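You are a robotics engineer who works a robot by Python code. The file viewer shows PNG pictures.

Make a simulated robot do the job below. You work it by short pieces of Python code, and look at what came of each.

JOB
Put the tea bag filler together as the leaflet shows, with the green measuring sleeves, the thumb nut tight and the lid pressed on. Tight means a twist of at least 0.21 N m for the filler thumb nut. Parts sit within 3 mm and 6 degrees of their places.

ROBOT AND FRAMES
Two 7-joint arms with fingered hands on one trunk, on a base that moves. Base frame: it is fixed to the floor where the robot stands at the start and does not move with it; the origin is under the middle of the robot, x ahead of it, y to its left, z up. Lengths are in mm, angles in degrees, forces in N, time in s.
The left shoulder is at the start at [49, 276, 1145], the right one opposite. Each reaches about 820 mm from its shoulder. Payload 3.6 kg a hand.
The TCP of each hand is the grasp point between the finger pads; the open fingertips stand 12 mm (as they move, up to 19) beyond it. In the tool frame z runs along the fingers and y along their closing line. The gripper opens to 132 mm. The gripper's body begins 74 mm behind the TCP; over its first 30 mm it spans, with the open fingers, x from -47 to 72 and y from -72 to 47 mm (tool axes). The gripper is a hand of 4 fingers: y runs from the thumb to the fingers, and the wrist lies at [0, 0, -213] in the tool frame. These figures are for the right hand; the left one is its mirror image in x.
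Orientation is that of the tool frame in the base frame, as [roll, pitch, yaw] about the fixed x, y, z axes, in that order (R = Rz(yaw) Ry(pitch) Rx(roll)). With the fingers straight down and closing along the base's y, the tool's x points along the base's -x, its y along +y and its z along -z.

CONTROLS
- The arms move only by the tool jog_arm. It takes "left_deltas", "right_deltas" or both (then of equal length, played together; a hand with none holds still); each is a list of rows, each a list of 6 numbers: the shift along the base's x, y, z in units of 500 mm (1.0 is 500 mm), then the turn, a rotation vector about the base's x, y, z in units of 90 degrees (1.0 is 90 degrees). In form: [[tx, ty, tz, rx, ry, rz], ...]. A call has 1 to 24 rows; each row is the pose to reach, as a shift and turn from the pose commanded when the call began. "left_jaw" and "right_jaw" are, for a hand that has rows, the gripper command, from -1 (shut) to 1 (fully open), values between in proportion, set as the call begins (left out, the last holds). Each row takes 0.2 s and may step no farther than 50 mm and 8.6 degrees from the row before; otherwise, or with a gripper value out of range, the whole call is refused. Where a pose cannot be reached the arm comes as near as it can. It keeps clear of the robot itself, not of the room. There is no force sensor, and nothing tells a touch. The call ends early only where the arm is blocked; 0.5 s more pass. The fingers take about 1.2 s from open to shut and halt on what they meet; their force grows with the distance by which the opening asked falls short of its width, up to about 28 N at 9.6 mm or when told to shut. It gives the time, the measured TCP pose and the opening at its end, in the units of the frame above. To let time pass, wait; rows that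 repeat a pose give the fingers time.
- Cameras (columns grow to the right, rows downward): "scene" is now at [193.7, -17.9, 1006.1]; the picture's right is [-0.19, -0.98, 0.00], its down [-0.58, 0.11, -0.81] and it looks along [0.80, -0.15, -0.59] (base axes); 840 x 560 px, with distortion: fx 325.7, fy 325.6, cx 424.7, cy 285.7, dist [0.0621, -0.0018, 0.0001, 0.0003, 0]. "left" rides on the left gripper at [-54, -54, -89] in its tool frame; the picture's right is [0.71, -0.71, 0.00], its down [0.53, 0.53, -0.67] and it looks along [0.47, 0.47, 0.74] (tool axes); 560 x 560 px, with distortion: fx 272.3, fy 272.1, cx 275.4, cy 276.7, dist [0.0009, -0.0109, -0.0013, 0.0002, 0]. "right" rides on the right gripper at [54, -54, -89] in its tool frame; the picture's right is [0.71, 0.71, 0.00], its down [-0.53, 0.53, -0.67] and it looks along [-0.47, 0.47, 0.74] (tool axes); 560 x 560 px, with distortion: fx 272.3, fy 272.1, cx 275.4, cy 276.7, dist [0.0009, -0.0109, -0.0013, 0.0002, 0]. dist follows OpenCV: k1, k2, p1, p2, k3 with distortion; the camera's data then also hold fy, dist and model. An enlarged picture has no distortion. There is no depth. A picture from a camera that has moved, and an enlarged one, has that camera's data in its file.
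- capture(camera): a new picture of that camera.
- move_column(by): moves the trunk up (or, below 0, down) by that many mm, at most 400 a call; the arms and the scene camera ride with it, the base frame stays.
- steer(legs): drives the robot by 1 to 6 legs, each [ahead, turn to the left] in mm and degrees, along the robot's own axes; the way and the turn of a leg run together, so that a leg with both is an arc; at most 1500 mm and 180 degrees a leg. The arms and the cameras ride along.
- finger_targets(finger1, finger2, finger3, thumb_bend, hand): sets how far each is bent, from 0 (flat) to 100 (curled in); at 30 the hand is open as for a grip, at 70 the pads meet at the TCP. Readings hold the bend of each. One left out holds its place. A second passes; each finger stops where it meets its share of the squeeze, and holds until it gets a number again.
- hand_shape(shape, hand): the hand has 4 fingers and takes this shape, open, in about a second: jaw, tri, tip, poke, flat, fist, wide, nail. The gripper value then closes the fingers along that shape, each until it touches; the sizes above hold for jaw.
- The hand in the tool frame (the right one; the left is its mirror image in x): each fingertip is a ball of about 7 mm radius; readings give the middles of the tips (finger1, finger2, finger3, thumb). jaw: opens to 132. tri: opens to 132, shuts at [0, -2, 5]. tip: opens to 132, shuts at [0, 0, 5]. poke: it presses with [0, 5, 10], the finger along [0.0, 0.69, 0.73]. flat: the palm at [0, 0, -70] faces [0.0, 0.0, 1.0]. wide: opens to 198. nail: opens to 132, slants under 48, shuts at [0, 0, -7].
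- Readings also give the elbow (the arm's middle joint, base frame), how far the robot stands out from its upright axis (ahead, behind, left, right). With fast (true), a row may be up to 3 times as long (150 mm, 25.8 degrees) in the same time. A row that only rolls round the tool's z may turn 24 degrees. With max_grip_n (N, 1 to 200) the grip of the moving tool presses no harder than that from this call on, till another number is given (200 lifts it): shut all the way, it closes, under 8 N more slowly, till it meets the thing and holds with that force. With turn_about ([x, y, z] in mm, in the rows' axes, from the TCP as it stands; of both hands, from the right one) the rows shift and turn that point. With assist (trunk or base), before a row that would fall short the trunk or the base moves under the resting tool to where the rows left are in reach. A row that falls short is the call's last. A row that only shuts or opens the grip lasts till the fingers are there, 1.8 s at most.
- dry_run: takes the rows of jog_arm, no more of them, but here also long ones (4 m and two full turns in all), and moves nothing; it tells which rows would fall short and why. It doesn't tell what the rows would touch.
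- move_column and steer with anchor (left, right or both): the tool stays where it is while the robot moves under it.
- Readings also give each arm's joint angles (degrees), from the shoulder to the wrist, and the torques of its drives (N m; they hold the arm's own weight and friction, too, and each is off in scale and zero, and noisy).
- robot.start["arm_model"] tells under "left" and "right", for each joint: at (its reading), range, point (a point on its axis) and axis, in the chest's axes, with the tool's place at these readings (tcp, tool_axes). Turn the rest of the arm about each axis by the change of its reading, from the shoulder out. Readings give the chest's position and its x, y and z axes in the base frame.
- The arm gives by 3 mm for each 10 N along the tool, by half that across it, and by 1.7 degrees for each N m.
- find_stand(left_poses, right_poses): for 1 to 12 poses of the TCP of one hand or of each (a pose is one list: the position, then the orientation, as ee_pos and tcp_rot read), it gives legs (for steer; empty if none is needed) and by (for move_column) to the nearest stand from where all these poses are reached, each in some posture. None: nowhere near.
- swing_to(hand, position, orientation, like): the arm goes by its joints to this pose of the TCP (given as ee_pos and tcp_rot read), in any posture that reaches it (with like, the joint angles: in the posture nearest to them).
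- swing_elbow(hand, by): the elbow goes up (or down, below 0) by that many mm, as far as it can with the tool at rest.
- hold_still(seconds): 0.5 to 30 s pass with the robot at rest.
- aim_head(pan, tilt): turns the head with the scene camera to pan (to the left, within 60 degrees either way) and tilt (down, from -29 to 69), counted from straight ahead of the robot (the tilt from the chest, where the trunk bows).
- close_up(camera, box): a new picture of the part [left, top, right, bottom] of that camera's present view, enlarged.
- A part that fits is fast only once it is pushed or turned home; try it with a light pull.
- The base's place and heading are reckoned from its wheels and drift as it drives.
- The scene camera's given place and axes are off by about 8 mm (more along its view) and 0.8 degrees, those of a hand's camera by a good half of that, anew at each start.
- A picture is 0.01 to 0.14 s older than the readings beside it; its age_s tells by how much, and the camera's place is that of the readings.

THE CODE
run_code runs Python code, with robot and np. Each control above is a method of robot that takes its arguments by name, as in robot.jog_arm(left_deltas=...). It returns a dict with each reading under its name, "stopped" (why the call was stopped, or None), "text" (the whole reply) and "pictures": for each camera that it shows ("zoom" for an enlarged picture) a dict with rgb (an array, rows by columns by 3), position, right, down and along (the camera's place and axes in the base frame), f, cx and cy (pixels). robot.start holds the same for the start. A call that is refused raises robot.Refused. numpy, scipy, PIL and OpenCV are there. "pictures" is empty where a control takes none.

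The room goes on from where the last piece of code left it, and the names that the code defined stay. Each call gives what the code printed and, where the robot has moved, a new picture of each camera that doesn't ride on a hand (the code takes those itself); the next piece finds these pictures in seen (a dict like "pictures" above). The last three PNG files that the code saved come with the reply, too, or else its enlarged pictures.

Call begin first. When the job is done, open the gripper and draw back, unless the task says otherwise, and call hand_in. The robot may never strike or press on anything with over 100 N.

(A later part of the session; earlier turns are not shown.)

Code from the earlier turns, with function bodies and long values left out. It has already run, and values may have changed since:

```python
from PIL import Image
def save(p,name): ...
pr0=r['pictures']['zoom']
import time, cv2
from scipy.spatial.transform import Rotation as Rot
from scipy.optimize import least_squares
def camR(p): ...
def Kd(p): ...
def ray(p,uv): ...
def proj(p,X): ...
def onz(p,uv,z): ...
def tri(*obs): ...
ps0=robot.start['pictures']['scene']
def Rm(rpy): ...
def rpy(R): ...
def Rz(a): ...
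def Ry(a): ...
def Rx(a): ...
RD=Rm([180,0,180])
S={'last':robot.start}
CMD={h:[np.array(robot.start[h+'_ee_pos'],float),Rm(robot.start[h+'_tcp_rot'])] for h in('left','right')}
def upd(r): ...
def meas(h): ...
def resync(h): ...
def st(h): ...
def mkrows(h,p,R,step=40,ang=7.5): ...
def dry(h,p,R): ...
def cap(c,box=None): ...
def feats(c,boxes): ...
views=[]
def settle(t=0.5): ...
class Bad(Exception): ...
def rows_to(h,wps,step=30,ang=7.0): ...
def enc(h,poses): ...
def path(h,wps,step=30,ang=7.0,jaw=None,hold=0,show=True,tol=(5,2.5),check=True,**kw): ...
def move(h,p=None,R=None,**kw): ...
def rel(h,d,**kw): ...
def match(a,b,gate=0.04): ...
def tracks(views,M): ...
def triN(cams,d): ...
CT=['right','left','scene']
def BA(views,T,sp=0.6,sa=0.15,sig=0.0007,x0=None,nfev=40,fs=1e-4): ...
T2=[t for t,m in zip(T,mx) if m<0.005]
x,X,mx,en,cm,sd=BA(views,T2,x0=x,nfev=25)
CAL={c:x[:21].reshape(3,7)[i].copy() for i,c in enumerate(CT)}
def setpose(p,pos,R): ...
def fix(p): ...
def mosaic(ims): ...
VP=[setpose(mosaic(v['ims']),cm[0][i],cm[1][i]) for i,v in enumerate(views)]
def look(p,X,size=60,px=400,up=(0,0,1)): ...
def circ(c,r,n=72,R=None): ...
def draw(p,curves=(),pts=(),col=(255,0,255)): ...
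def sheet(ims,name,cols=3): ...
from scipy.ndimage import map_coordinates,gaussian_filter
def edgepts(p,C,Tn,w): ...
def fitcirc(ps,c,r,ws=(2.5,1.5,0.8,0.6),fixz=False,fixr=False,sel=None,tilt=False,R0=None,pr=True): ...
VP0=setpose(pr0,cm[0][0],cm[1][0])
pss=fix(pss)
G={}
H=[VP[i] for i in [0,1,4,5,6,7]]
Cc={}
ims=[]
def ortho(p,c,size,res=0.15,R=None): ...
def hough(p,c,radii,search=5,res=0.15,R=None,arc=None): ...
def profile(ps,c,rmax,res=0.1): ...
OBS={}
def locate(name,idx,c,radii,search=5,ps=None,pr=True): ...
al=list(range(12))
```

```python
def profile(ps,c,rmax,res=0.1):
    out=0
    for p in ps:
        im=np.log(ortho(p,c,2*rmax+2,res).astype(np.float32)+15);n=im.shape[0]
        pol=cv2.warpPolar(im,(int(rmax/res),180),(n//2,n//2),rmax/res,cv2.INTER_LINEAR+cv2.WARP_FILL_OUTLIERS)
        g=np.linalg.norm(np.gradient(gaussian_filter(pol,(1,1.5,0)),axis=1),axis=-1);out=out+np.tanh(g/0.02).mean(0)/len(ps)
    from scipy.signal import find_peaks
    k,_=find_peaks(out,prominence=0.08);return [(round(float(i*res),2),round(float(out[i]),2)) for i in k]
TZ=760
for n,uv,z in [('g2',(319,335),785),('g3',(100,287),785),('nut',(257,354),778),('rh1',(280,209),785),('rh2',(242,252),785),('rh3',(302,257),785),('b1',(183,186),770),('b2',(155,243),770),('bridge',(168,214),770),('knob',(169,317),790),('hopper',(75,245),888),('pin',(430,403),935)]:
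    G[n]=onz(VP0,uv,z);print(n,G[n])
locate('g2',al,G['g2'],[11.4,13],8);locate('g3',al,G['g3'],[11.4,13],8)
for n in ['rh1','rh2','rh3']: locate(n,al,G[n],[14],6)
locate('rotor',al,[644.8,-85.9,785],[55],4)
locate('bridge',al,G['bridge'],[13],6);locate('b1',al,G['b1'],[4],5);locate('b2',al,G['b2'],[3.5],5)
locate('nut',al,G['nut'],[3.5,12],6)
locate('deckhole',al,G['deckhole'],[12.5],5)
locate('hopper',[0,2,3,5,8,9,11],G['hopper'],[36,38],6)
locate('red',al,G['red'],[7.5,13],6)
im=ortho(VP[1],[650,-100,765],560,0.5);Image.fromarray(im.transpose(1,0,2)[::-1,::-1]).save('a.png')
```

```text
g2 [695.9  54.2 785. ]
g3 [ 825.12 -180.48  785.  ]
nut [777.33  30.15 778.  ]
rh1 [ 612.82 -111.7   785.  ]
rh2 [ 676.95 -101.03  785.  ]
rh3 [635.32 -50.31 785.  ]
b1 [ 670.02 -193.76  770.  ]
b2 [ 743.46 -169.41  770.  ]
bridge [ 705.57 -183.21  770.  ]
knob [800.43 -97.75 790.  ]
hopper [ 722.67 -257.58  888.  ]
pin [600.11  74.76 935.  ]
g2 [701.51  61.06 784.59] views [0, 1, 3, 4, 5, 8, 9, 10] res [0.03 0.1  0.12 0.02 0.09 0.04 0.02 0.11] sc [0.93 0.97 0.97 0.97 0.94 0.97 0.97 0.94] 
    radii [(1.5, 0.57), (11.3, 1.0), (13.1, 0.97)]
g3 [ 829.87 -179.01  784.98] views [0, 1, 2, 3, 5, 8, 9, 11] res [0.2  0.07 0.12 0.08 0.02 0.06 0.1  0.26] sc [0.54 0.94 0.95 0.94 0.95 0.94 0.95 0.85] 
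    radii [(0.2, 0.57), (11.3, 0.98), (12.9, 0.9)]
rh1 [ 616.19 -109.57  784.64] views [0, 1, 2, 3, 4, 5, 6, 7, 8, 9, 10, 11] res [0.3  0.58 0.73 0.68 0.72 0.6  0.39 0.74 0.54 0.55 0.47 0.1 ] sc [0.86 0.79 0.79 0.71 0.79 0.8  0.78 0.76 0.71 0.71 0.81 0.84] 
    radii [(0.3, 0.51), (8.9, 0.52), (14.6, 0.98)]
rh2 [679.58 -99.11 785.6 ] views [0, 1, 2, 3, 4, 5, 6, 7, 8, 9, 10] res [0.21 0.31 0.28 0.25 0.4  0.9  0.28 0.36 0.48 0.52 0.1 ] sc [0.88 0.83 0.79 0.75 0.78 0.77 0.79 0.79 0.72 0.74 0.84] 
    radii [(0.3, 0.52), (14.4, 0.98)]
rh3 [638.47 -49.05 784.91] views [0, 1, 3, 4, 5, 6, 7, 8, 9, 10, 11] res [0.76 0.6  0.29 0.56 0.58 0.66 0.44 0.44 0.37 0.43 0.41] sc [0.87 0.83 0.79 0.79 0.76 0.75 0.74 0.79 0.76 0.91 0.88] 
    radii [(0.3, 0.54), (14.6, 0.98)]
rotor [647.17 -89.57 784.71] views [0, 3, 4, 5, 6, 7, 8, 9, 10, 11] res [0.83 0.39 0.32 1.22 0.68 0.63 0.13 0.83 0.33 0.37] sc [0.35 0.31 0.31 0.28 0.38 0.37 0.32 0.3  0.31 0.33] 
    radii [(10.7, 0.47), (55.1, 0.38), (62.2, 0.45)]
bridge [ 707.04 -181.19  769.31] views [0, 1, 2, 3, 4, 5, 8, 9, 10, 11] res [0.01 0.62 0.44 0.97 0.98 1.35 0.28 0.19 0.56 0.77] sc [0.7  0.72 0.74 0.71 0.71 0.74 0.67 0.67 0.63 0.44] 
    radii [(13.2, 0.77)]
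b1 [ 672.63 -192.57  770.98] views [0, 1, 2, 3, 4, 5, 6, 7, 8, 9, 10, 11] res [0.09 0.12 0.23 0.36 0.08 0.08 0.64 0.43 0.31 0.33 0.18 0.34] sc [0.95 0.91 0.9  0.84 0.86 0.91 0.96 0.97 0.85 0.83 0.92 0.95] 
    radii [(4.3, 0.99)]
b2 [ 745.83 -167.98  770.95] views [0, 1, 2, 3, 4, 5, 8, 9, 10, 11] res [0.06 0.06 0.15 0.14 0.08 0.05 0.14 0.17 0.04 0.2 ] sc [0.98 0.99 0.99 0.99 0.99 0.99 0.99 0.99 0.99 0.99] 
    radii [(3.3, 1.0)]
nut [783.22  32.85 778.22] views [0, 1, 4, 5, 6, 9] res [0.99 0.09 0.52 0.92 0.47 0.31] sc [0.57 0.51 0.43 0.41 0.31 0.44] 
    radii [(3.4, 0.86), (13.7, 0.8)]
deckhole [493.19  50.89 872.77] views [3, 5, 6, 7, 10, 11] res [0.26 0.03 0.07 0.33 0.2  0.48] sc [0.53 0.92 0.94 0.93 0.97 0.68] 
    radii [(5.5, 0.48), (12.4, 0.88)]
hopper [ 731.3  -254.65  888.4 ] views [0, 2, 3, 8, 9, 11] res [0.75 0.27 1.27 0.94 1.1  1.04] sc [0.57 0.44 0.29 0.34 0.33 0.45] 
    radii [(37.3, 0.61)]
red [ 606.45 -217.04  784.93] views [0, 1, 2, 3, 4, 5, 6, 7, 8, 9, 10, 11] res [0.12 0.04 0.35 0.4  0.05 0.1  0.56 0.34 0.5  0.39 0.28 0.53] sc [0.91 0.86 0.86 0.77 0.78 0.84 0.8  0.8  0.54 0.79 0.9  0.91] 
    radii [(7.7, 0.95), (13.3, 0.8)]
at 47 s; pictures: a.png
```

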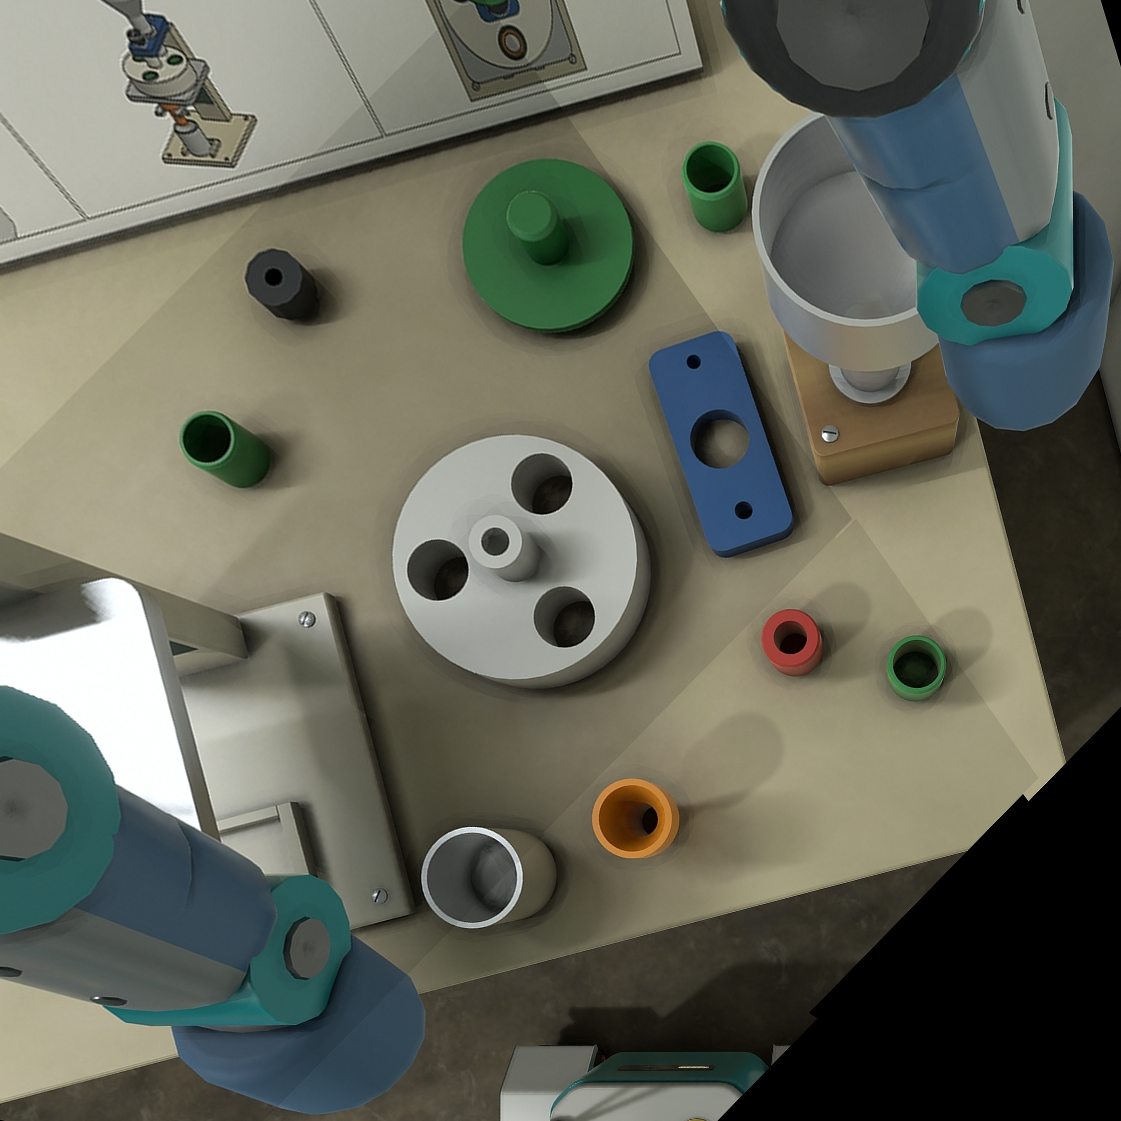

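```python
def relocate():
    locate('cup',al,G['cup'],[20.5,23],3);locate('spout',al,G['spout'],[15,18],3);locate('hub',al,G['hub'],[6.4,12],3)
    for n in ['g1','g2','g3']: locate(n,al,G[n],[11.35,13],3)
    for n in ['rh1','rh2','rh3']: locate(n,al,G[n],[14.6],3)
    locate('rotor',al,[644.8,-85.9,785],[60],4)
    locate('bridge',al,G['bridge'],[14.4],4);locate('b1',al,G['b1'],[4.3],3);locate('b2',al,G['b2'],[3.3],3)
    locate('nut',al,G['nut'],[3.5],3);locate('deckhole',[5,6,7,10,11],G['deckhole'],[12.4],3)
relocate()
Tx=[OBS[n] for n in ['cup','spout','hub','g1','g2','g3','rh1','rh2','rh3','b1','b2','bridge','deckhole']]
x,X,mx,en,cm,sd=BA(views,T2+Tx*8,x0=x,nfev=25,sp=0.5,sa=0.08)
print(x[:21].reshape(3,7));print(sd[:21].reshape(3,7));print(x[21:].reshape(-1,6),np.median(en)*950)
CAL={c:x[:21].reshape(3,7)[i].copy() for i,c in enumerate(CT)}
VP=[setpose(VP[i],cm[0][i],cm[1][i]) for i,v in enumerate(views)]
relocate()
sheet([look(VP[10],[505,52,840],110,700),look(VP[11],[490,50,850],110,700),look(VP[10],[560,65,910],130,700),look(VP[5],[560,65,910],130,700)],'a.png',2)
```

```text
cup [492.76 -74.23 802.69] views [0, 1, 2, 3, 4, 5, 6, 7, 8, 10, 11] res [0.07 0.09 0.28 0.41 0.1  0.05 0.31 0.32 0.21 0.04 0.42] sc [0.98 0.99 0.99 0.51 0.99 0.99 0.98 0.98 0.59 0.87 0.94] 
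    radii [(0.3, 0.38), (20.5, 0.89), (23.0, 0.88)]
spout [ 519.58 -147.59  804.76] views [0, 1, 2, 3, 4, 5, 6, 7, 10, 11] res [0.13 0.06 0.28 0.5  0.12 0.05 0.43 0.32 0.06 0.35] sc [0.99 0.98 0.99 0.98 0.98 0.98 0.97 0.97 0.99 0.89] 
    radii [(14.9, 0.95), (18.1, 0.97)]
hub [644.81 -85.89 805.09] views [0, 1, 2, 3, 4, 5, 6, 7, 8, 9, 10, 11] res [0.05 0.06 0.13 0.27 0.05 0.04 0.34 0.2  0.17 0.16 0.11 0.32] sc [0.91 0.95 0.98 0.95 0.97 0.98 0.98 0.99 0.95 0.96 0.94 0.71] 
    radii [(6.4, 0.98), (12.0, 0.92)]
g1 [ 593.8  -277.26  784.78] views [0, 1, 2, 3, 4, 6, 7, 10, 11] res [0.17 0.27 0.32 0.56 0.15 0.58 0.28 0.21 0.39] sc [0.91 0.87 0.87 0.6  0.87 0.91 0.9  0.92 0.91] 
    radii [(11.4, 0.95), (13.0, 0.78)]
g2 [701.51  61.06 784.59] views [0, 1, 3, 4, 5, 8, 9, 10] res [0.03 0.1  0.12 0.02 0.1  0.05 0.02 0.12] sc [0.93 0.96 0.97 0.97 0.94 0.97 0.97 0.94] 
    radii [(1.5, 0.56), (11.3, 1.0), (13.1, 0.97)]
g3 [ 829.85 -179.01  785.  ] views [0, 1, 2, 3, 5, 8, 9, 11] res [0.23 0.06 0.11 0.09 0.04 0.06 0.11 0.26] sc [0.54 0.94 0.95 0.94 0.94 0.94 0.95 0.85] 
    radii [(0.3, 0.57), (11.3, 0.98), (12.9, 0.91)]
rh1 [ 616.22 -109.47  784.86] views [0, 1, 2, 3, 4, 5, 6, 7, 8, 9, 10, 11] res [0.08 0.05 0.17 0.29 0.04 0.04 0.39 0.28 0.21 0.21 0.1  0.35] sc [0.99 0.99 0.99 0.99 0.99 0.99 0.99 0.99 0.99 0.99 0.99 0.99] 
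    radii [(0.4, 0.5), (3.1, 0.5), (9.0, 0.51), (14.6, 0.99), (21.7, 0.23)]
rh2 [679.46 -98.85 785.24] views [0, 1, 2, 3, 4, 5, 6, 7, 8, 9, 10] res [0.07 0.08 0.06 0.17 0.07 0.1  0.38 0.21 0.11 0.1  0.21] sc [0.99 0.99 0.99 0.99 0.99 0.99 0.99 0.99 0.99 0.99 0.98] 
    radii [(2.6, 0.5), (14.5, 0.99)]
rh3 [638.61 -49.25 784.9 ] views [0, 1, 3, 4, 5, 6, 7, 8, 9, 10, 11] res [0.09 0.08 0.25 0.03 0.08 0.28 0.2  0.13 0.16 0.11 0.31] sc [0.99 0.99 0.99 0.99 0.99 0.99 0.99 0.99 0.99 0.94 0.98] 
    radii [(0.2, 0.55), (14.5, 1.0)]
rotor [643.33 -87.04 784.75] views [0, 1, 2, 3, 4, 5, 6, 7, 8, 9, 11] res [0.25 0.74 0.68 1.12 0.34 0.87 0.82 0.7  0.64 1.32 0.57] sc [0.56 0.61 0.44 0.66 0.6  0.67 0.6  0.59 0.53 0.49 0.43] 
    radii [(1.1, 0.42), (10.3, 0.54), (59.8, 0.63)]
bridge [ 707.85 -180.78  770.8 ] views [0, 1, 2, 3, 4, 5, 8, 9, 10, 11] res [0.09 0.1  0.24 0.24 0.11 0.05 0.19 0.25 0.05 0.3 ] sc [0.95 0.96 0.96 0.96 0.96 0.97 0.96 0.95 0.95 0.92] 
    radii [(14.4, 0.99)]
b1 [ 672.61 -192.56  770.98] views [0, 1, 2, 3, 4, 5, 6, 7, 8, 9, 10, 11] res [0.09 0.13 0.17 0.33 0.07 0.06 0.61 0.37 0.3  0.31 0.15 0.36] sc [0.99 0.98 0.98 0.98 0.98 0.98 0.99 0.99 0.98 0.98 0.99 0.97] 
    radii [(4.3, 0.99)]
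b2 [ 745.88 -168.03  770.94] views [0, 1, 2, 3, 4, 5, 8, 9, 10, 11] res [0.09 0.07 0.15 0.19 0.07 0.09 0.19 0.19 0.04 0.23] sc [0.98 0.98 0.98 0.98 0.98 0.95 0.97 0.98 0.98 0.98] 
    radii [(3.2, 1.0)]
nut [782.89  33.98 777.7 ] views [0, 1, 3, 4, 5, 6, 7, 8, 9, 10] res [0.27 0.3  0.33 0.24 0.5  0.73 0.38 0.45 0.14 0.25] sc [0.93 0.92 0.72 0.85 0.82 0.63 0.64 0.85 0.79 0.89] 
    radii [(4.2, 1.0)]
deckhole [493.06  51.09 872.56] views [5, 6, 7, 10, 11] res [0.04 0.09 0.3  0.14 0.47] sc [0.95 0.95 0.94 0.97 0.71] 
    radii [(4.9, 0.52), (12.2, 0.95)]
[[-2.95 -4.24 -1.55  0.19  0.31  0.07  0.  ]
 [-0.   -0.    0.    0.   -0.    0.   -0.  ]
 [-7.43 -8.69  6.55 -0.65 -0.08 -0.72  0.  ]]
[[0.33 0.59 0.71 0.05 0.07 0.06 0.  ]
 [6.   6.   6.   0.8  0.8  0.8  0.  ]
 [0.82 0.88 1.09 0.09 0.11 0.1  0.  ]]
[[ 0.19  0.06 -0.    0.01 -0.09  0.03]
 [-0.06  0.32 -0.73 -0.04 -0.02 -0.04]
 [ 0.71 -1.04 -0.02  0.08 -0.04 -0.08]
 [-0.97  0.12  0.08  0.02  0.12 -0.  ]
 [-0.29 -0.4   0.66 -0.02  0.02  0.08]
 [ 0.59  0.68 -0.53  0.03 -0.    0.01]
 [ 0.21 -0.56  1.02 -0.06  0.02  0.02]
 [-0.53 -0.15  0.48 -0.01  0.08  0.  ]
 [-0.42  0.61 -0.32 -0.07  0.01  0.02]
 [ 0.31  0.14 -0.31 -0.04 -0.02 -0.  ]
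 [ 0.18  0.19 -0.34  0.02  0.04 -0.07]
 [ 0.08  0.04  0.02 -0.    0.01  0.  ]] 0.16048006778494894
cup [492.7  -74.22 802.89] views [0, 1, 2, 3, 4, 5, 6, 7, 8, 10, 11] res [0.05 0.09 0.05 0.04 0.04 0.03 0.08 0.01 0.06 0.04 0.07] sc [0.98 0.99 0.99 0.51 0.99 0.99 0.98 0.98 0.59 0.87 0.94] 
    radii [(2.7, 0.37), (20.5, 0.92), (23.1, 0.92)]
spout [ 519.48 -147.55  804.96] views [0, 1, 2, 3, 4, 5, 6, 7, 10, 11] res [0.02 0.05 0.08 0.02 0.03 0.   0.05 0.03 0.03 0.05] sc [0.99 0.98 0.99 0.98 0.98 0.98 0.97 0.97 0.99 0.89] 
    radii [(15.0, 0.99), (18.0, 1.0)]
hub [644.65 -85.88 805.1 ] views [0, 1, 2, 3, 4, 5, 6, 7, 8, 9, 10, 11] res [0.   0.03 0.06 0.04 0.05 0.01 0.03 0.05 0.02 0.02 0.03 0.04] sc [0.91 0.95 0.97 0.95 0.97 0.98 0.99 0.99 0.95 0.96 0.94 0.71] 
    radii [(1.3, 0.45), (6.3, 1.0), (7.0, 0.76), (11.4, 0.49), (12.0, 0.95), (12.7, 0.63)]
g1 [ 593.61 -277.19  784.9 ] views [0, 1, 2, 3, 4, 6, 7, 10, 11] res [0.09 0.11 0.13 0.09 0.03 0.04 0.03 0.04 0.1 ] sc [0.91 0.87 0.87 0.6  0.88 0.91 0.91 0.92 0.91] 
    radii [(11.4, 0.98), (13.0, 0.88)]
g2 [701.4   61.06 784.57] views [0, 1, 3, 4, 5, 8, 9, 10] res [0.04 0.06 0.06 0.04 0.09 0.02 0.04 0.07] sc [0.93 0.96 0.97 0.97 0.94 0.97 0.97 0.94] 
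    radii [(1.5, 0.55), (11.3, 1.0), (13.1, 0.97)]
g3 [ 829.51 -179.03  784.94] views [0, 1, 2, 3, 5, 8, 9, 11] res [0.21 0.06 0.04 0.02 0.04 0.03 0.02 0.17] sc [0.54 0.94 0.95 0.94 0.94 0.94 0.95 0.85] 
    radii [(0.3, 0.58), (11.3, 0.98), (12.9, 0.91)]
rh1 [ 616.06 -109.43  784.9 ] views [0, 1, 2, 3, 4, 5, 6, 7, 8, 9, 10, 11] res [0.03 0.03 0.03 0.02 0.04 0.01 0.01 0.02 0.05 0.02 0.01 0.01] sc [0.99 0.99 0.99 0.99 0.99 0.99 0.99 0.99 0.99 0.99 0.99 0.99] 
    radii [(0.4, 0.51), (2.9, 0.51), (8.6, 0.51), (14.5, 1.0), (15.2, 0.79), (21.6, 0.24)]
rh2 [679.37 -98.77 784.99] views [0, 1, 2, 3, 4, 5, 6, 7, 8, 9, 10] res [0.01 0.05 0.05 0.02 0.04 0.03 0.01 0.01 0.04 0.01 0.02] sc [0.99 0.99 0.99 0.99 0.99 0.99 0.99 0.99 0.99 0.99 0.98] 
    radii [(2.3, 0.5), (14.5, 1.0)]
rh3 [638.48 -49.24 784.95] views [0, 1, 3, 4, 5, 6, 7, 8, 9, 10, 11] res [0.02 0.04 0.03 0.03 0.04 0.05 0.06 0.04 0.03 0.09 0.03] sc [0.99 0.99 0.99 0.99 0.99 0.99 0.99 0.99 0.99 0.94 0.98] 
    radii [(0.4, 0.54), (14.5, 1.0)]
rotor [643.19 -87.21 784.82] views [0, 1, 2, 3, 4, 5, 6, 7, 8, 11] res [0.26 0.62 0.79 0.74 0.1  0.65 0.49 0.58 0.33 0.58] sc [0.56 0.6  0.44 0.66 0.6  0.67 0.6  0.59 0.52 0.44] 
    radii [(0.8, 0.43), (10.2, 0.54), (24.4, 0.31), (59.8, 0.65)]
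bridge [ 707.5 -180.7  770.9] views [0, 1, 2, 3, 4, 5, 8, 9, 10, 11] res [0.06 0.07 0.05 0.06 0.11 0.01 0.06 0.08 0.04 0.1 ] sc [0.95 0.96 0.96 0.96 0.96 0.97 0.96 0.95 0.96 0.92] 
    radii [(14.3, 0.99)]
b1 [ 672.42 -192.52  770.95] views [0, 1, 2, 3, 4, 5, 6, 7, 8, 9, 10, 11] res [0.03 0.06 0.04 0.06 0.03 0.04 0.11 0.13 0.14 0.11 0.01 0.04] sc [0.99 0.98 0.98 0.98 0.98 0.98 0.99 0.99 0.98 0.98 0.99 0.97] 
    radii [(4.3, 1.0)]
b2 [ 745.52 -168.    771.  ] views [0, 1, 2, 3, 4, 5, 8, 9, 10, 11] res [0.04 0.05 0.05 0.04 0.03 0.06 0.1  0.05 0.04 0.1 ] sc [0.98 0.98 0.98 0.98 0.98 0.95 0.97 0.98 0.98 0.98] 
    radii [(3.2, 1.0)]
nut [783.26  34.35 777.11] views [0, 1, 3, 4, 5, 6, 7, 8, 9, 10] res [0.24 0.24 0.41 0.14 0.2  0.91 0.52 0.45 0.19 0.07] sc [0.93 0.92 0.71 0.84 0.82 0.63 0.64 0.86 0.78 0.89] 
    radii [(4.1, 1.0)]
deckhole [493.13  50.92 872.83] views [5, 6, 7, 10, 11] res [0.06 0.05 0.06 0.05 0.03] sc [0.95 0.95 0.94 0.97 0.72] 
    radii [(0.3, 0.56), (4.6, 0.52), (12.2, 0.97)]
at 47 s; pictures: a.png
```

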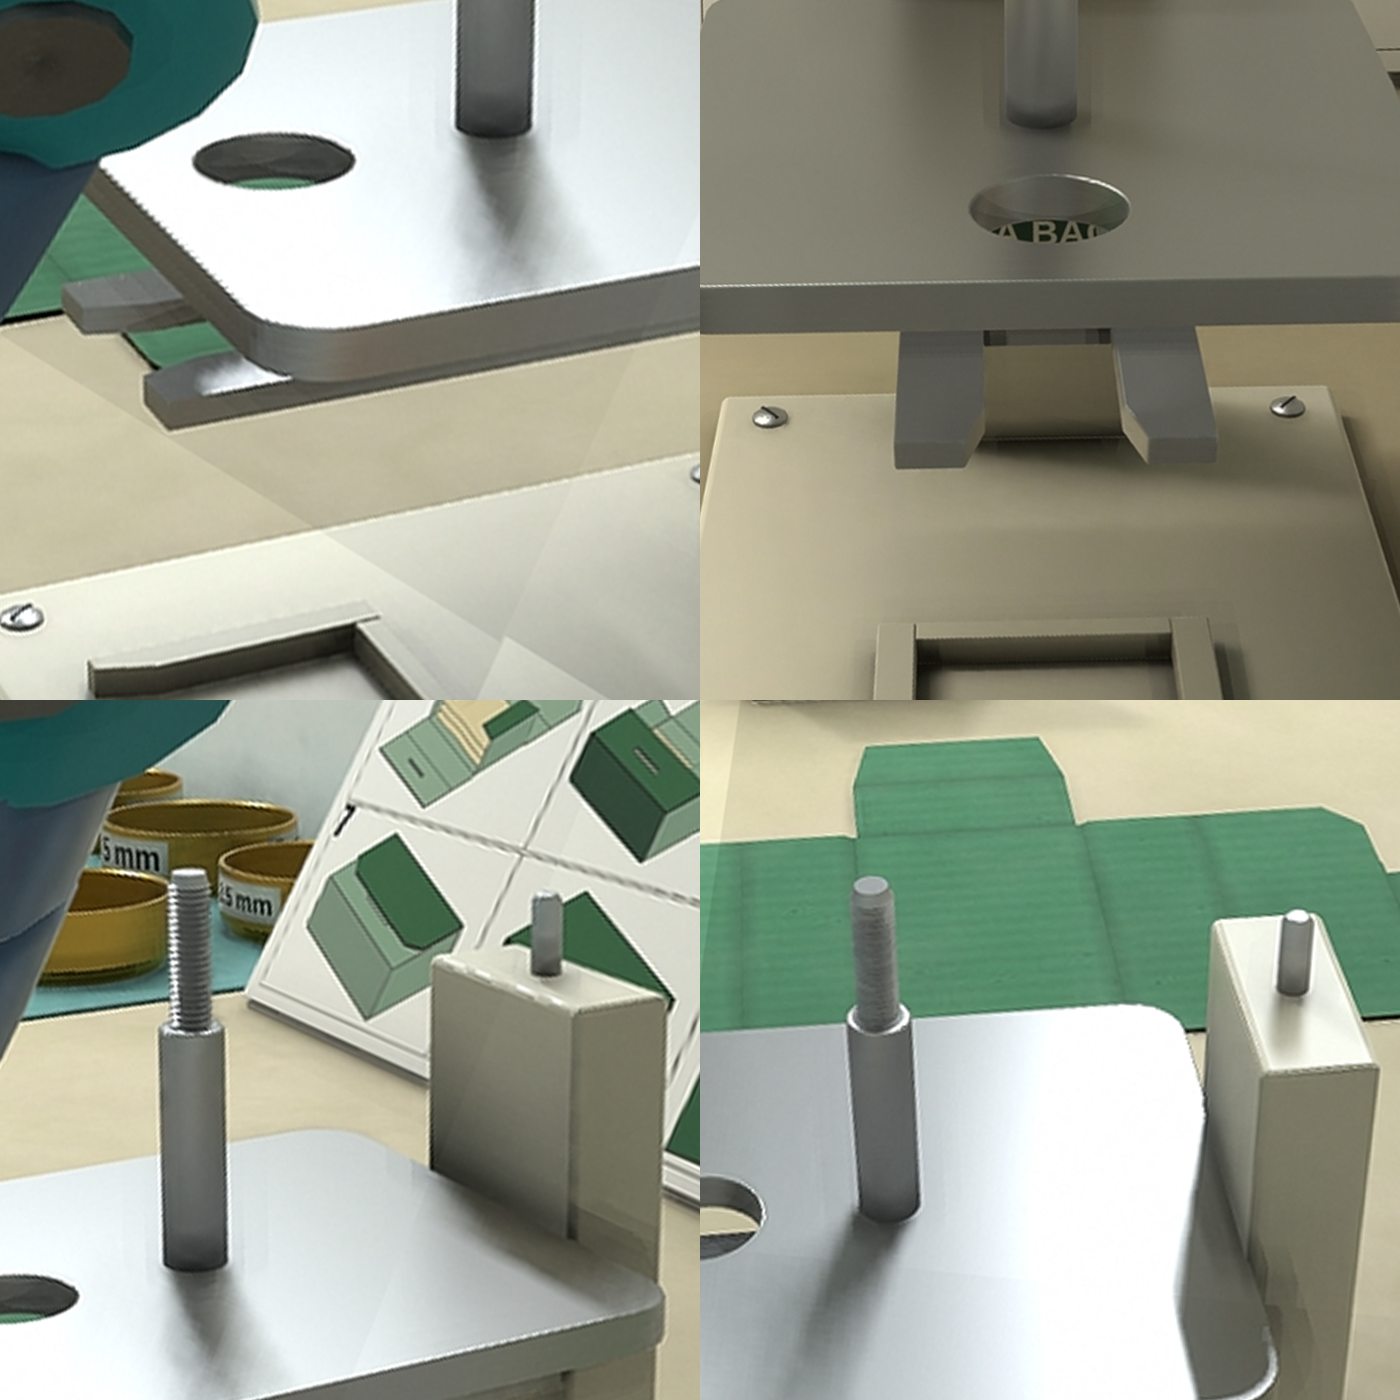

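```python
A,B,C,D=look(VP[10],[505,52,840],110,700),look(VP[11],[490,50,850],110,700),look(VP[10],[560,65,910],130,700),look(VP[5],[560,65,910],130,700)
F={}
for n,a,b in [('fLo',(63,285),(195,445)),('fLi',(80,308),(266,442)),('fRi',(145,374),(448,439)),('fRo',(166,402),(517,437)),('fRb',(167,430),(517,461))]:
    F[n],e=tri((A,a),(B,b));print(n,F[n],e)
for n,a,b in [('sp',(189,174),(172,185)),('pin',(546,194),(597,216)),('sh',(192,328),(179,320)),('spb',(196,562),(189,505)),('pinb',(546,271),(592,287))]:
    F[n],e=tri((C,a),(D,b));print(n,F[n],e)
locate('spindle',[0,2,3,5,6,7,10],F['sp'],[2.9],2);locate('pin',[0,1,2,3,4,5,8,9,10],F['pin'],[2],2)
locate('spb',[2,3,5,6,7,10],F['spb'],[6],2)
locate('sFR',al,[482,-13,770],[4],4);locate('sBR',al,[621,24,770],[4],4)
sheet([look(VP[10],[495,52,770],150,700),look(VP[11],[495,52,770],150,700),look(VP[10],[725,-255,830],170,700),look(VP[11],[725,-255,830],170,700)],'a.png',2)
sheet([look(VP[i],[783,34,770],50,400) for i in [1,6,9,10]]+[look(VP[i],[803,-96,775],110,400) for i in [1,9,10,11]],'b.png',4)
```

```text
fLo [461.35  67.11 847.41] [0.2 0.2]
fLi [463.31  56.75 847.93] [0.04 0.04]
fRi [470.8   30.91 847.64] [0.27 0.27]
fRo [472.95  20.87 847.78] [0.06 0.06]
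fRb [473.01  20.69 843.47] [0.05 0.05]
sp [529.16  60.71 945.8 ] [0.1 0.1]
pin [603.49  79.63 933.99] [0. 0.]
sh [529.15  59.54 917.67] [0.13 0.13]
spb [529.07  59.5  873.11] [0.02 0.02]
pinb [603.6   78.88 918.84] [0.06 0.06]
spindle [529.01  60.2  946.19] views [5, 6, 7, 10] res [0.06 0.09 0.1  0.04] sc [0.98 0.91 0.94 0.91] 
    radii [(3.0, 1.0)]
pin [603.54  79.43 934.34] views [0, 1, 3, 4, 5, 9] res [0.11 0.14 0.08 0.23 0.13 0.2 ] sc [0.77 0.81 0.85 0.84 0.84 0.87] 
    radii [(2.0, 0.97)]
spb [529.03  60.54 873.07] views [3, 5, 6, 7, 10] res [0.8  0.19 0.36 0.29 0.1 ] sc [0.5  0.53 0.5  0.48 0.63] 
    radii [(6.2, 0.69)]
sFR [482.71 -12.16 769.52] views [0, 1, 3, 4, 5, 6, 7, 8, 11] res [0.57 0.45 0.94 0.29 0.34 0.46 0.59 0.42 0.28] sc [0.69 0.64 0.39 0.74 0.54 0.55 0.58 0.7  0.61] 
    radii [(0.6, 0.85), (3.6, 0.83)]
sBR [619.34  23.55 769.68] views [0, 1, 3, 4, 5, 6, 7, 8, 9, 10, 11] res [0.5  0.46 0.15 0.23 0.15 0.3  0.19 0.25 0.28 0.83 0.29] sc [0.74 0.77 0.84 0.8  0.85 0.82 0.84 0.78 0.78 0.68 0.73] 
    radii [(0.9, 0.93), (4.1, 0.97), (11.5, 0.38)]
at 47 s; pictures: a.png, b.png
```

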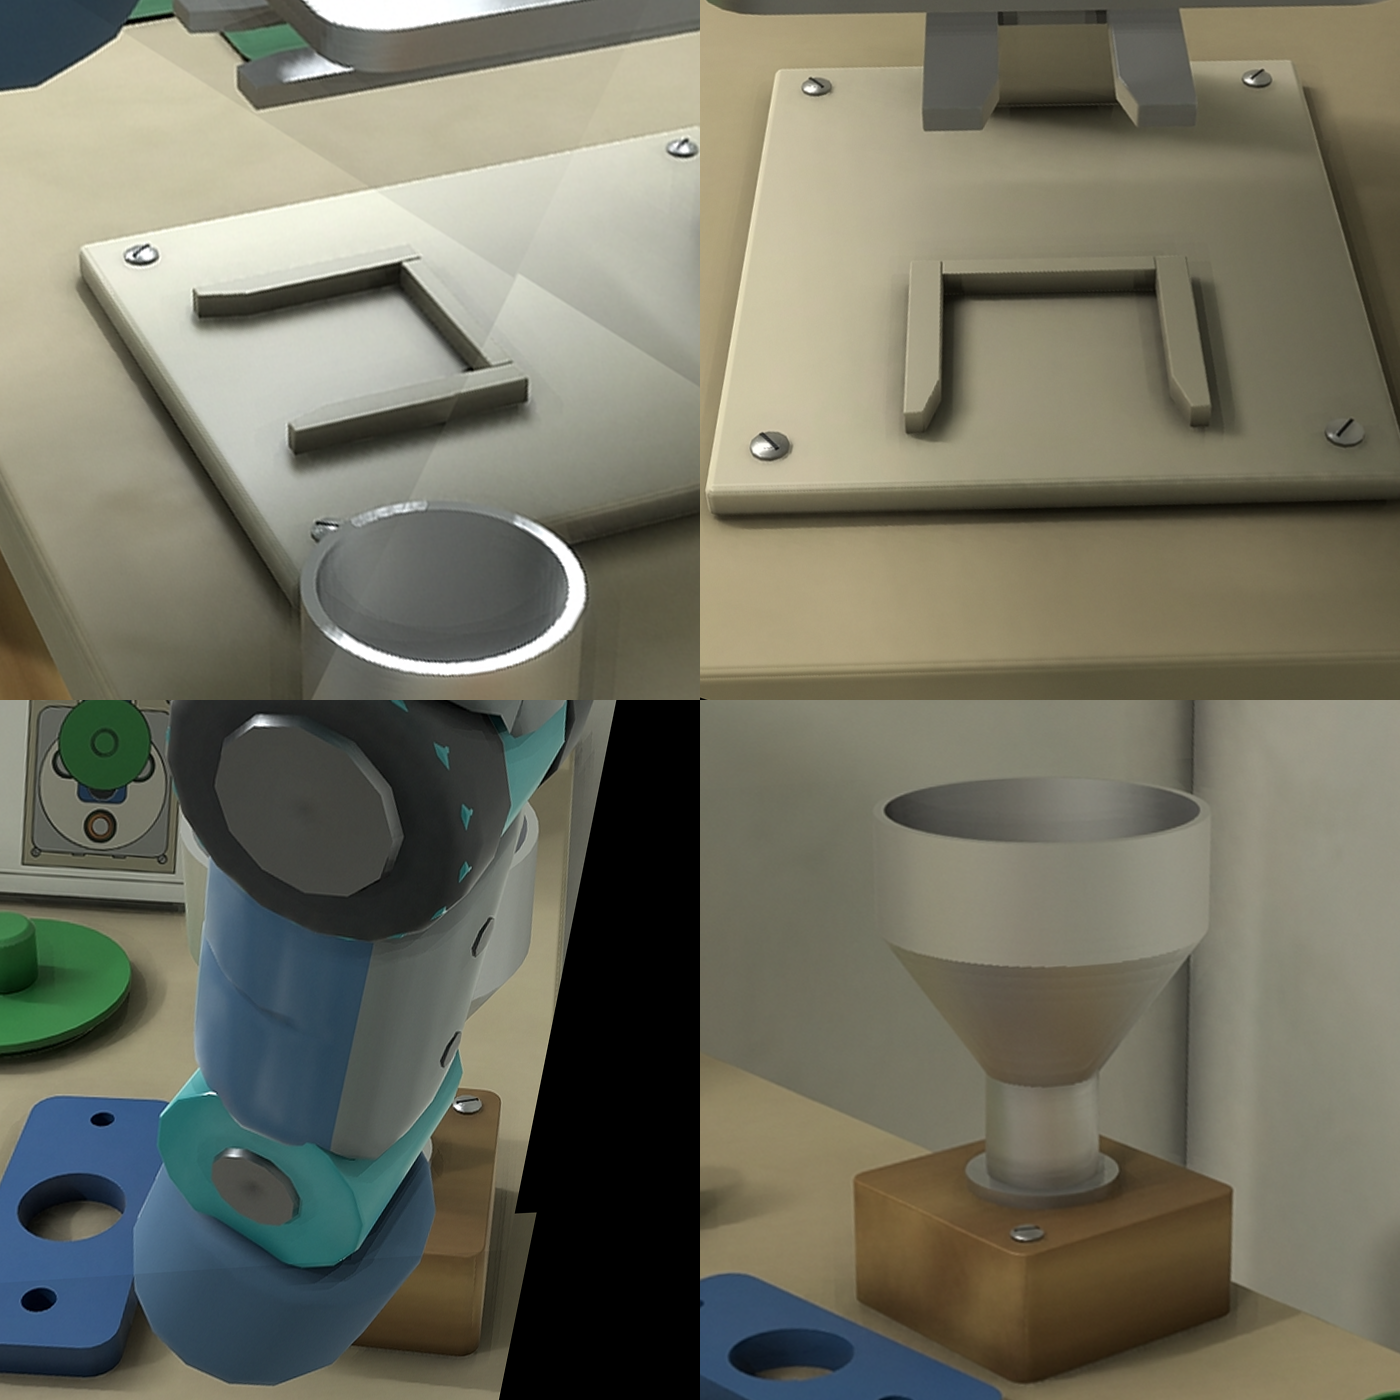

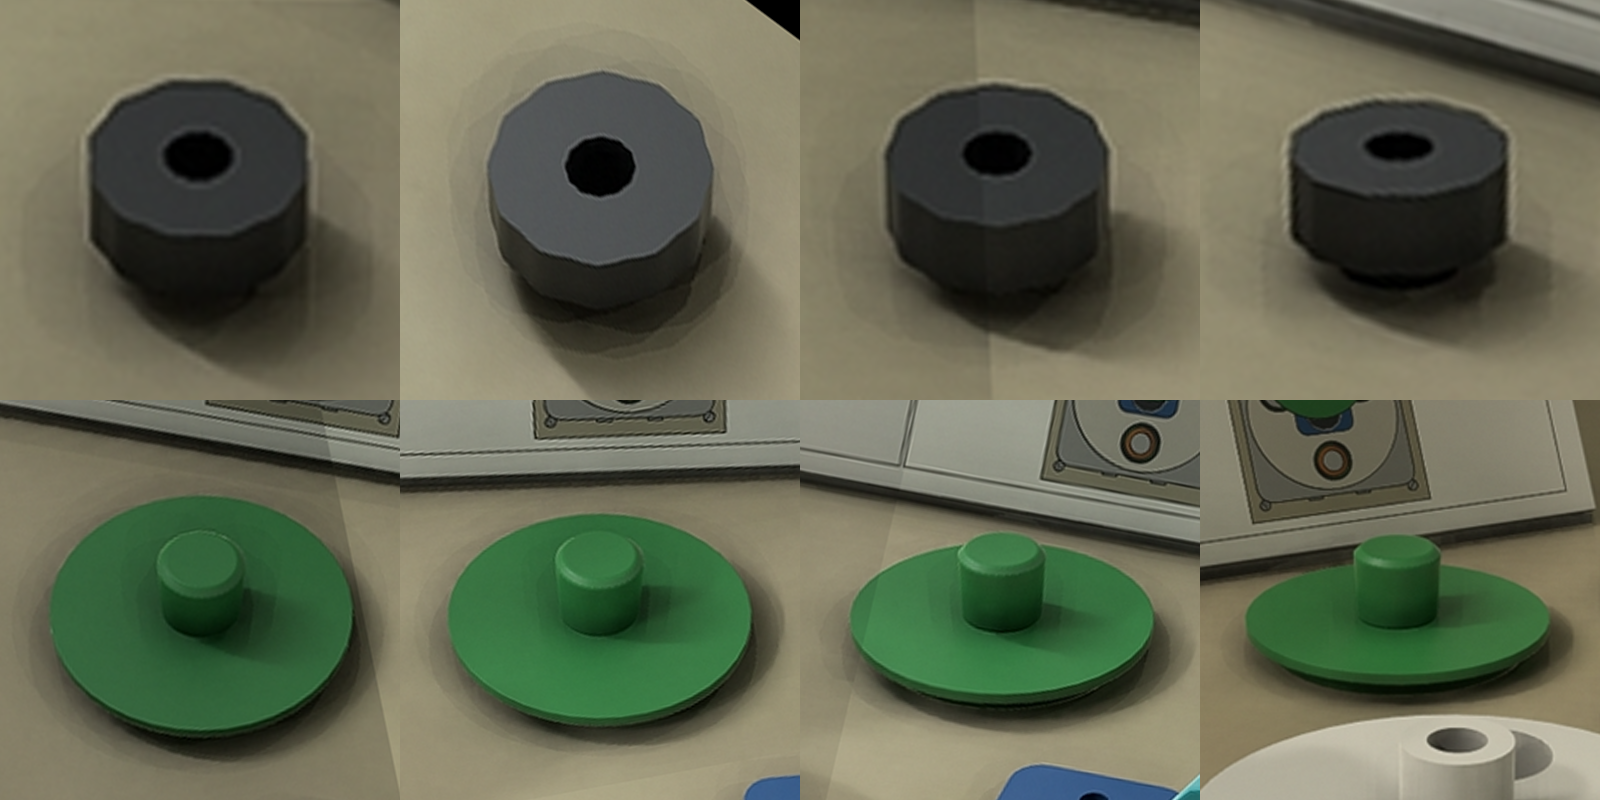

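```python
SP=np.array([529.02,60.2,0]);TH=np.degrees(np.arctan2(79.43-60.2,603.54-529.02));print(TH)
RS=Rz(TH)
def W(u,v,z): return SP+RS@np.array([u,v,z],float)
def U(P): return RS.T@(np.array(P)-SP)
A,B=look(VP[10],[495,52,770],150,700),look(VP[11],[495,52,770],150,700)
for n,a,b in [('gLtip',(193,288),(204,416)),('gLb',(197,319),(206,434)),('gRtip',(295,431),(509,405)),('gRb',(296,456),(508,426)),('gBL',(402,262),(242,277)),('plFL',(81,247),(6,490))]:
    F[n],e=tri((A,a),(B,b));print(n,U(F[n]),e)
for n in ['fLo','fLi','fRi','fRo','fRb','sp','pin','sh','pinb']: print(n,U(F[n]))
for n in G: print(n,U(G[n]))
def zscan(ps,c,r,z0,z1,front=True):
    out=[];a=np.linspace(0,2*np.pi,120,endpoint=False)
    zs=np.arange(z0,z1,0.1)
    for p in ps:
        if 'blur' not in p: p['blur']=gaussian_filter(p['rgb'].astype(np.float32),(0.8,0.8,0))
        d=p['position'][:2]-np.array(c[:2]);a0=np.arctan2(d[1],d[0]);aa=a0+np.linspace(-0.9,0.9,30)
        P=np.stack([np.c_[c[0]+r*np.cos(aa),c[1]+r*np.sin(aa),z+0*aa] for z in zs]);u=proj(p,P.reshape(-1,3))
        I=np.stack([map_coordinates(p['blur'][...,k],[u[:,1],u[:,0]],order=1) for k in range(3)],-1).reshape(len(zs),30,3)
        g=np.linalg.norm(np.gradient(np.log(I+15).mean(1),axis=0),axis=1)
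        from scipy.signal import find_peaks
        k,_=find_peaks(gaussian_filter(g,2),prominence=0.003);out.append([(round(float(zs[i]),1),round(float(g[i])*1000)) for i in k])
    return out
print('spout head',zscan([VP[10],VP[11]],G['spout'],18,780,810))
print('spout stem',zscan([VP[10],VP[11]],G['spout'],10,750,775))
print('g1',zscan([VP[10],VP[11]],G['g1'],14,750,790))
print('rotor',zscan([VP[10],VP[11]],G['hub'],59,750,790))
locate('rotor',al,[644.65,-85.9,785],[58],3)
locate('hopper',[0,2,3,5,8,9,11],[730,-254,888],[37.5,40],4)
locate('lid',al,[806,-96,772],[42],6);locate('knob',al,[806,-96,792],[10,12],5)
```

```text
14.469596494023058
gLtip [-59.97  30.82 774.14] [0.35 0.35]
gLb [-58.89  30.54 767.09] [0.63 0.63]
gRtip [-59.66 -30.9  774.59] [0.01 0.01]
gRb [-59.54 -31.06 768.73] [0.07 0.07]
gBL [-12.94  23.83 774.13] [0.45 0.45]
plFL [-74.11  69.55 767.81] [0. 0.]
fLo [-63.79  23.6  847.41]
fLi [-64.49  13.08 847.93]
fRi [-63.7  -13.81 847.64]
fRo [-64.12 -24.07 847.78]
fRb [-64.1  -24.27 843.47]
sp [  0.26   0.46 945.8 ]
pin [ 76.97   0.2  933.99]
sh [ -0.04  -0.67 917.67]
pinb [ 76.88  -0.54 918.84]
hub [  75.46 -170.34  805.1 ]
cup [ -68.75 -121.08  802.89]
spout [ -61.15 -198.78  804.96]
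g1 [ -21.76 -342.83  784.9 ]
red [   5.7  -287.8   784.93]
hopper [ 117.2  -355.41  888.4 ]
knob [ 223.33 -220.75  790.  ]
spindle [ -0.01  -0.   946.19]
deckhole [-37.07  -0.02 872.83]
sFL [-66.28  56.69 770.88]
sFR [-62.92 -58.49 769.52]
sBR [ 78.29 -58.05 769.68]
bridge [ 112.63 -277.86  770.9 ]
g2 [167.13 -42.24 784.57]
g3 [ 231.18 -306.72  784.94]
nut [239.71 -88.56 777.11]
rh1 [  41.9 -186.   784.9]
rh2 [ 105.86 -191.49  784.99]
rh3 [  78.64 -133.32  784.95]
b1 [  75.7  -280.53  770.95]
b2 [ 152.62 -275.05  771.  ]
pin [ 76.96   0.   934.34]
rotor [  73.72 -171.26  784.82]
spb [  0.1    0.33 873.07]
spout head [[(791.4, 34), (804.8, 196), (808.5, 211)], [(790.8, 35), (804.8, 60), (807.1, 117)]]
spout stem [[(761.0, 82)], [(761.0, 101)]]
g1 [[(761.3, 45), (783.3, 20), (786.4, 37), (788.8, 148)], [(761.6, 113), (783.2, 55), (786.4, 132)]]
rotor [[(760.5, 19), (762.2, 24), (785.7, 93)], [(756.5, 17), (759.8, 19), (766.4, 13), (785.4, 71)]]
rotor [644.64 -85.8  784.89] views [0, 1, 2, 3, 4, 5, 6, 7, 8, 9, 10, 11] res [0.02 0.02 0.04 0.03 0.02 0.02 0.02 0.03 0.01 0.03 0.03 0.03] sc [0.99 0.98 0.69 0.97 0.99 0.99 0.99 0.99 0.97 0.97 0.98 0.94] 
    radii [(0.6, 0.44), (12.0, 0.64), (23.1, 0.33), (58.2, 0.98)]
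hopper [ 730.06 -255.2   888.8 ] views [0, 2, 5, 8, 9, 11] res [0.07 0.09 0.11 0.14 0.14 0.14] sc [0.95 0.95 0.48 0.6  0.54 0.52] 
    radii [(37.4, 0.79), (40.0, 0.66)]
lid [804.51 -95.5  769.92] views [0, 1, 2, 3, 4, 8, 9, 10, 11] res [0.05 0.01 0.04 0.03 0.05 0.03 0.01 0.11 0.04] sc [0.95 0.96 0.97 0.96 0.97 0.97 0.97 0.88 0.78] 
    radii [(10.9, 0.67), (42.0, 0.97)]
knob [804.98 -95.32 788.04] views [0, 1, 2, 3, 4, 8, 9, 10, 11] res [0.33 0.04 0.07 0.36 0.21 0.06 0.2  0.24 0.43] sc [0.6  0.62 0.55 0.63 0.58 0.52 0.54 0.52 0.39] 
    radii [(12.0, 0.9)]
at 47 s; pictures: none, as the robot has not moved
```

```python
TZ=761
AM=robot.start['arm_model']
def chest(r=None):
    r=r or S['last'];M_=np.array(r['chest axes'],float).T;u,s,vt=np.linalg.svd(M_);return np.array(r['chest position'],float),u@vt
def fk(h,q,ch=None,full=False):
    m=AM[h];R=np.eye(3);t=np.zeros(3);pts=[];axs=[]
    for a,pt,ax,qq in zip(m['at'],m['point'],m['axis'],q):
        pt=np.array(pt);ax=np.array(ax)/np.linalg.norm(ax)
        pts.append(R@pt+t);axs.append(R@ax)
        Rj=Rot.from_rotvec(ax*(qq-a),degrees=True).as_matrix();t=t+R@(pt-Rj@pt);R=R@Rj
    c,Rc=ch or chest()
    u,s,vt=np.linalg.svd(np.array(m['tool_axes']).T)
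    p=c+Rc@(R@np.array(m['tcp'])+t);Rt=Rc@R@(u@vt)
    if full: return p,Rt,np.array(pts)@Rc.T+c,np.array(axs)@Rc.T
    return p,Rt
for h in('left','right'):
    p,R=fk(h,S['last'][h+'_joint angles']);pm,Rmm=meas(h);print(p-pm,Rot.from_matrix(R@Rmm.T).as_rotvec(degrees=True))
def ik(h,p,R,q0=None,ch=None,marg=3,wq=0.01):
    rg=np.array(AM[h]['range']);q0=np.array(S['last'][h+'_joint angles'] if q0 is None else q0,float)
    q0=np.clip(q0,rg[:,0]+marg+.1,rg[:,1]-marg-.1)
    def f(q):
        a,b=fk(h,q,ch);return np.r_[a-p,3*Rot.from_matrix(b@R.T).as_rotvec(degrees=True),wq*(q-q0)]
    s=least_squares(f,q0,bounds=(rg[:,0]+marg,rg[:,1]-marg),max_nfev=60);return s.x,np.linalg.norm(s.fun[:6])
def HR(head,pitch,roll=0):
    "tool z along heading, pitched down; roll 0: tool y to the left, tool x down/back (pitch 90 = RD)"
    return Rz(head)@Ry(pitch-90)@RD@Rz(roll)
print(HR(0,0))
tgt=([420,-150,930],HR(45,15,180))
for hd,pt,ro in [(45,15,0),(45,15,180),(45,15,90),(45,15,-90)]:
    q,e=ik('right',np.array(tgt[0]),HR(hd,pt,ro),[40,40,0,100,-60,40,0]);print(hd,pt,ro,q,e,fk('right',q,full=True)[2][[3,5]].round().tolist())
```

```text
[-24.66  -1.05  11.57] [ 0.05 -1.27 -0.07]
[-22.71  -1.17  11.92] [ 0.07 -1.36 -0.04]
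[[-0. -0.  1.]
 [ 0.  1.  0.]
 [-1.  0. -0.]]
45 15 0 [  -0.23   10.64   -2.77  135.12 -130.7    63.78   63.32] 0.008726134525122843 [[44.0, -340.0, 816.0], [275.0, -295.0, 985.0]]
45 15 180 [  10.29   51.22  -27.88  135.78 -148.34   32.56  -70.84] 0.005829151348449553 [[97.0, -515.0, 924.0], [275.0, -295.0, 985.0]]
45 15 90 [ 18.64  61.64 -39.69 136.28  13.96 -27.37  43.93] 0.006498501708362025 [[125.0, -543.0, 975.0], [275.0, -295.0, 985.0]]
45 15 -90 [   2.43   30.67  -13.32  135.29 -133.68   47.64   -9.17] 0.006721828347345237 [[59.0, -436.0, 852.0], [275.0, -295.0, 985.0]]
at 47 s; pictures: none, as the robot has not moved
```

```python
def chest(r=None):
    r=r or S['last'];M_=np.array(r['chest axes'],float).T;u,s,vt=np.linalg.svd(M_);c,Rc=np.array(r['chest position'],float),u@vt
    p,R=fk('right',r['right_joint angles'],(c,Rc));pm,Rr=np.array(r['right_ee_pos']),Rm(r['right_tcp_rot'])
    dR=Ry(1.3);return dR@(c-p)+pm,dR@Rc
CH=chest();print(CH)
def ik(h,p,R,q0=None,ch=None,marg=3,wq=0.01):
    ch=ch or chest()
    rg=np.array(AM[h]['range']);q0=np.array(S['last'][h+'_joint angles'] if q0 is None else q0,float)
    q0=np.clip(q0,rg[:,0]+marg+.1,rg[:,1]-marg-.1)
    def f(q):
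        a,b=fk(h,q,ch);return np.r_[a-p,3*Rot.from_matrix(b@R.T).as_rotvec(degrees=True),wq*(q-q0)]
    s=least_squares(f,q0,bounds=(rg[:,0]+marg,rg[:,1]-marg),max_nfev=60);return s.x,np.linalg.norm(s.fun[:6])
wps=[([500,-250,1010],HR(70,45,70)),([480,-150,980],HR(70,20,130)),([480,-130,960],HR(70,10,180))]
print(rpy(CMD['right'][1]),CMD['right'][0])
q=None
for p,R in wps:
    q,e=ik('right',np.array(p),R,q);print(q,e)
ps=rows_to('right',wps);print(len(ps))
print(robot.dry_run(right_deltas=enc('right',[(np.array(p),R) for p,R in wps]))['text'])
```

```text
(array([  57.47,    0.47, 1122.74]), array([[ 1.  , -0.  ,  0.08],
       [ 0.  ,  1.  ,  0.  ],
       [-0.08,  0.  ,  1.  ]]))
[142.6  10.2 175.1] [ 504.2 -282.6 1013.4]
[ 38.43  47.72  -0.98 108.02 -91.28  93.33 133.05] 0.00047029905147429193
[ 49.53  74.76 -54.23 118.8  -53.3   20.9  169.  ] 0.01961586629341408
[ 48.52  70.7  -62.03 116.1   -8.98  14.11 169.  ] 0.002520890236462342
20
every row is in reach
right fingertips at the last pose, as now bent (base frame): [[487.0, -112.0, 1029.0], [549.0, -151.0, 958.0], [478.0, -136.0, 887.0], [414.0, -100.0, 958.0]]
at 47 s; pictures: scene
```

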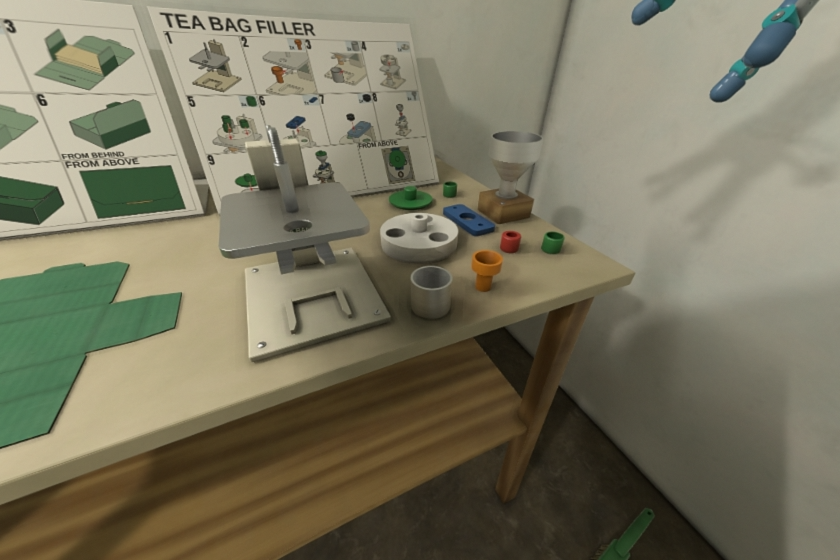

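```python
path('right',[([500,-250,1010],HR(70,45,70)),([480,-140,960],HR(85,5,90))]);settle()
def shot(c,X,size,px=500,up=(0,0,1)):
    "sharp virtual view centred on X"
    p0=fix(cap(c)); X=np.array(X,float);a=X-p0['position'];a/=np.linalg.norm(a)
    r=np.cross(a,up);r/=np.linalg.norm(r);d=np.cross(a,r)
    u=proj(p0,[X+size/2*(i*r+j*d) for i in(-1,0,1) for j in(-1,0,1)]);Hh,Ww=p0['rgb'].shape[:2]
    lo=np.maximum(u.min(0)-3,0);hi=np.minimum(u.max(0)+3,[Ww,Hh])
    z=fix(cap(c,[lo[0],lo[1],hi[0],hi[1]]));q=look(z,X,size,px,up);q['src']=z;return q
def T2W(h,P): p,R=meas(h);return p+np.array(P,float)@R.T
def toolview(h,c='scene',size=260,res=0.4,plane='yz'):
    p,R=meas(h);cen=p+R@[0,0,-50];z=shot(c,cen,size*1.1)['src']
    Rp=np.c_[-R[:,2],R[:,1],R[:,0]] if plane=='yz' else np.c_[-R[:,2],R[:,0],R[:,1]]
    im=ortho(z,cen,size,res,Rp).copy();n=im.shape[0]
    for k in range(-120,121,20):
        i=int(round(n//2+k/res));cv2.line(im,(0,i),(n,i),(255,255,0) if k==0 else (90,90,90),1);cv2.putText(im,str(k),(2,i-2),0,0.4,(255,0,0))
        i=int(round(n//2+(k-10)/res));cv2.line(im,(i,0),(i,n),(255,255,0) if k==-40 else (90,90,90),1);cv2.putText(im,str(-k-40),(i+2,12),0,0.4,(255,0,0))
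    return im
ims=[toolview('right')]
upd(robot.hand_shape(shape='poke',hand='right'));settle(1);print(S['last']['right_fingertips']);ims.append(toolview('right'))
upd(robot.hand_shape(shape='jaw',hand='right'));move('right',jaw=-0.45,hold=6);print(S['last']['right_fingertips']);ims.append(toolview('right'))
upd(robot.finger_targets(finger1=0,finger2=0,finger3=0,thumb_bend=0,hand='right'));settle(1);print(S['last']['right_fingertips']);ims.append(toolview('right'))
sheet(ims,'a.png',2)
```

```text
t=49.7 right pos [ 479.8 -140.5  960.3] rot [ 94.9   0.  175.1] err [-0.2 -0.5  0.3] [ 0.1  -0.01  0.1 ] w 131.9 
   q [ 24.1  22.4   0.8  99.5 -77.   78.6 120.4] tau [13.85  3.34  1.85  3.5   0.45 -0.22 -0.02] bend [29.0, 30.0, 29.0, 30.0]
[[19.3, 0.1, -27.7], [-0.2, 19.7, -27.3], [-19.0, 0.5, -26.0], [-0.1, 0.5, 4.9]]
t=56.9 right pos [ 479.8 -140.5  960.3] rot [ 94.9   0.1 175.1] err [-0.2 -0.5  0.3] [ 0.09 -0.11  0.1 ] w 35.7 
   q [ 24.1  22.4   0.8  99.5 -77.   78.6 120.4] tau [13.24  2.9   1.67  3.68  0.44 -0.37  0.05] bend [59.0, 59.0, 59.0, 59.0]
[[25.4, 0.0, 4.6], [-0.3, 24.9, 5.0], [-24.9, -0.1, 5.5], [0.0, -24.6, 5.0]]
[[98.8, 0.0, -11.5], [0.5, 97.9, -11.4], [-96.6, 0.4, -9.7], [-0.5, -97.3, -11.5]]
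at 59 s; pictures: scene, a.png
```

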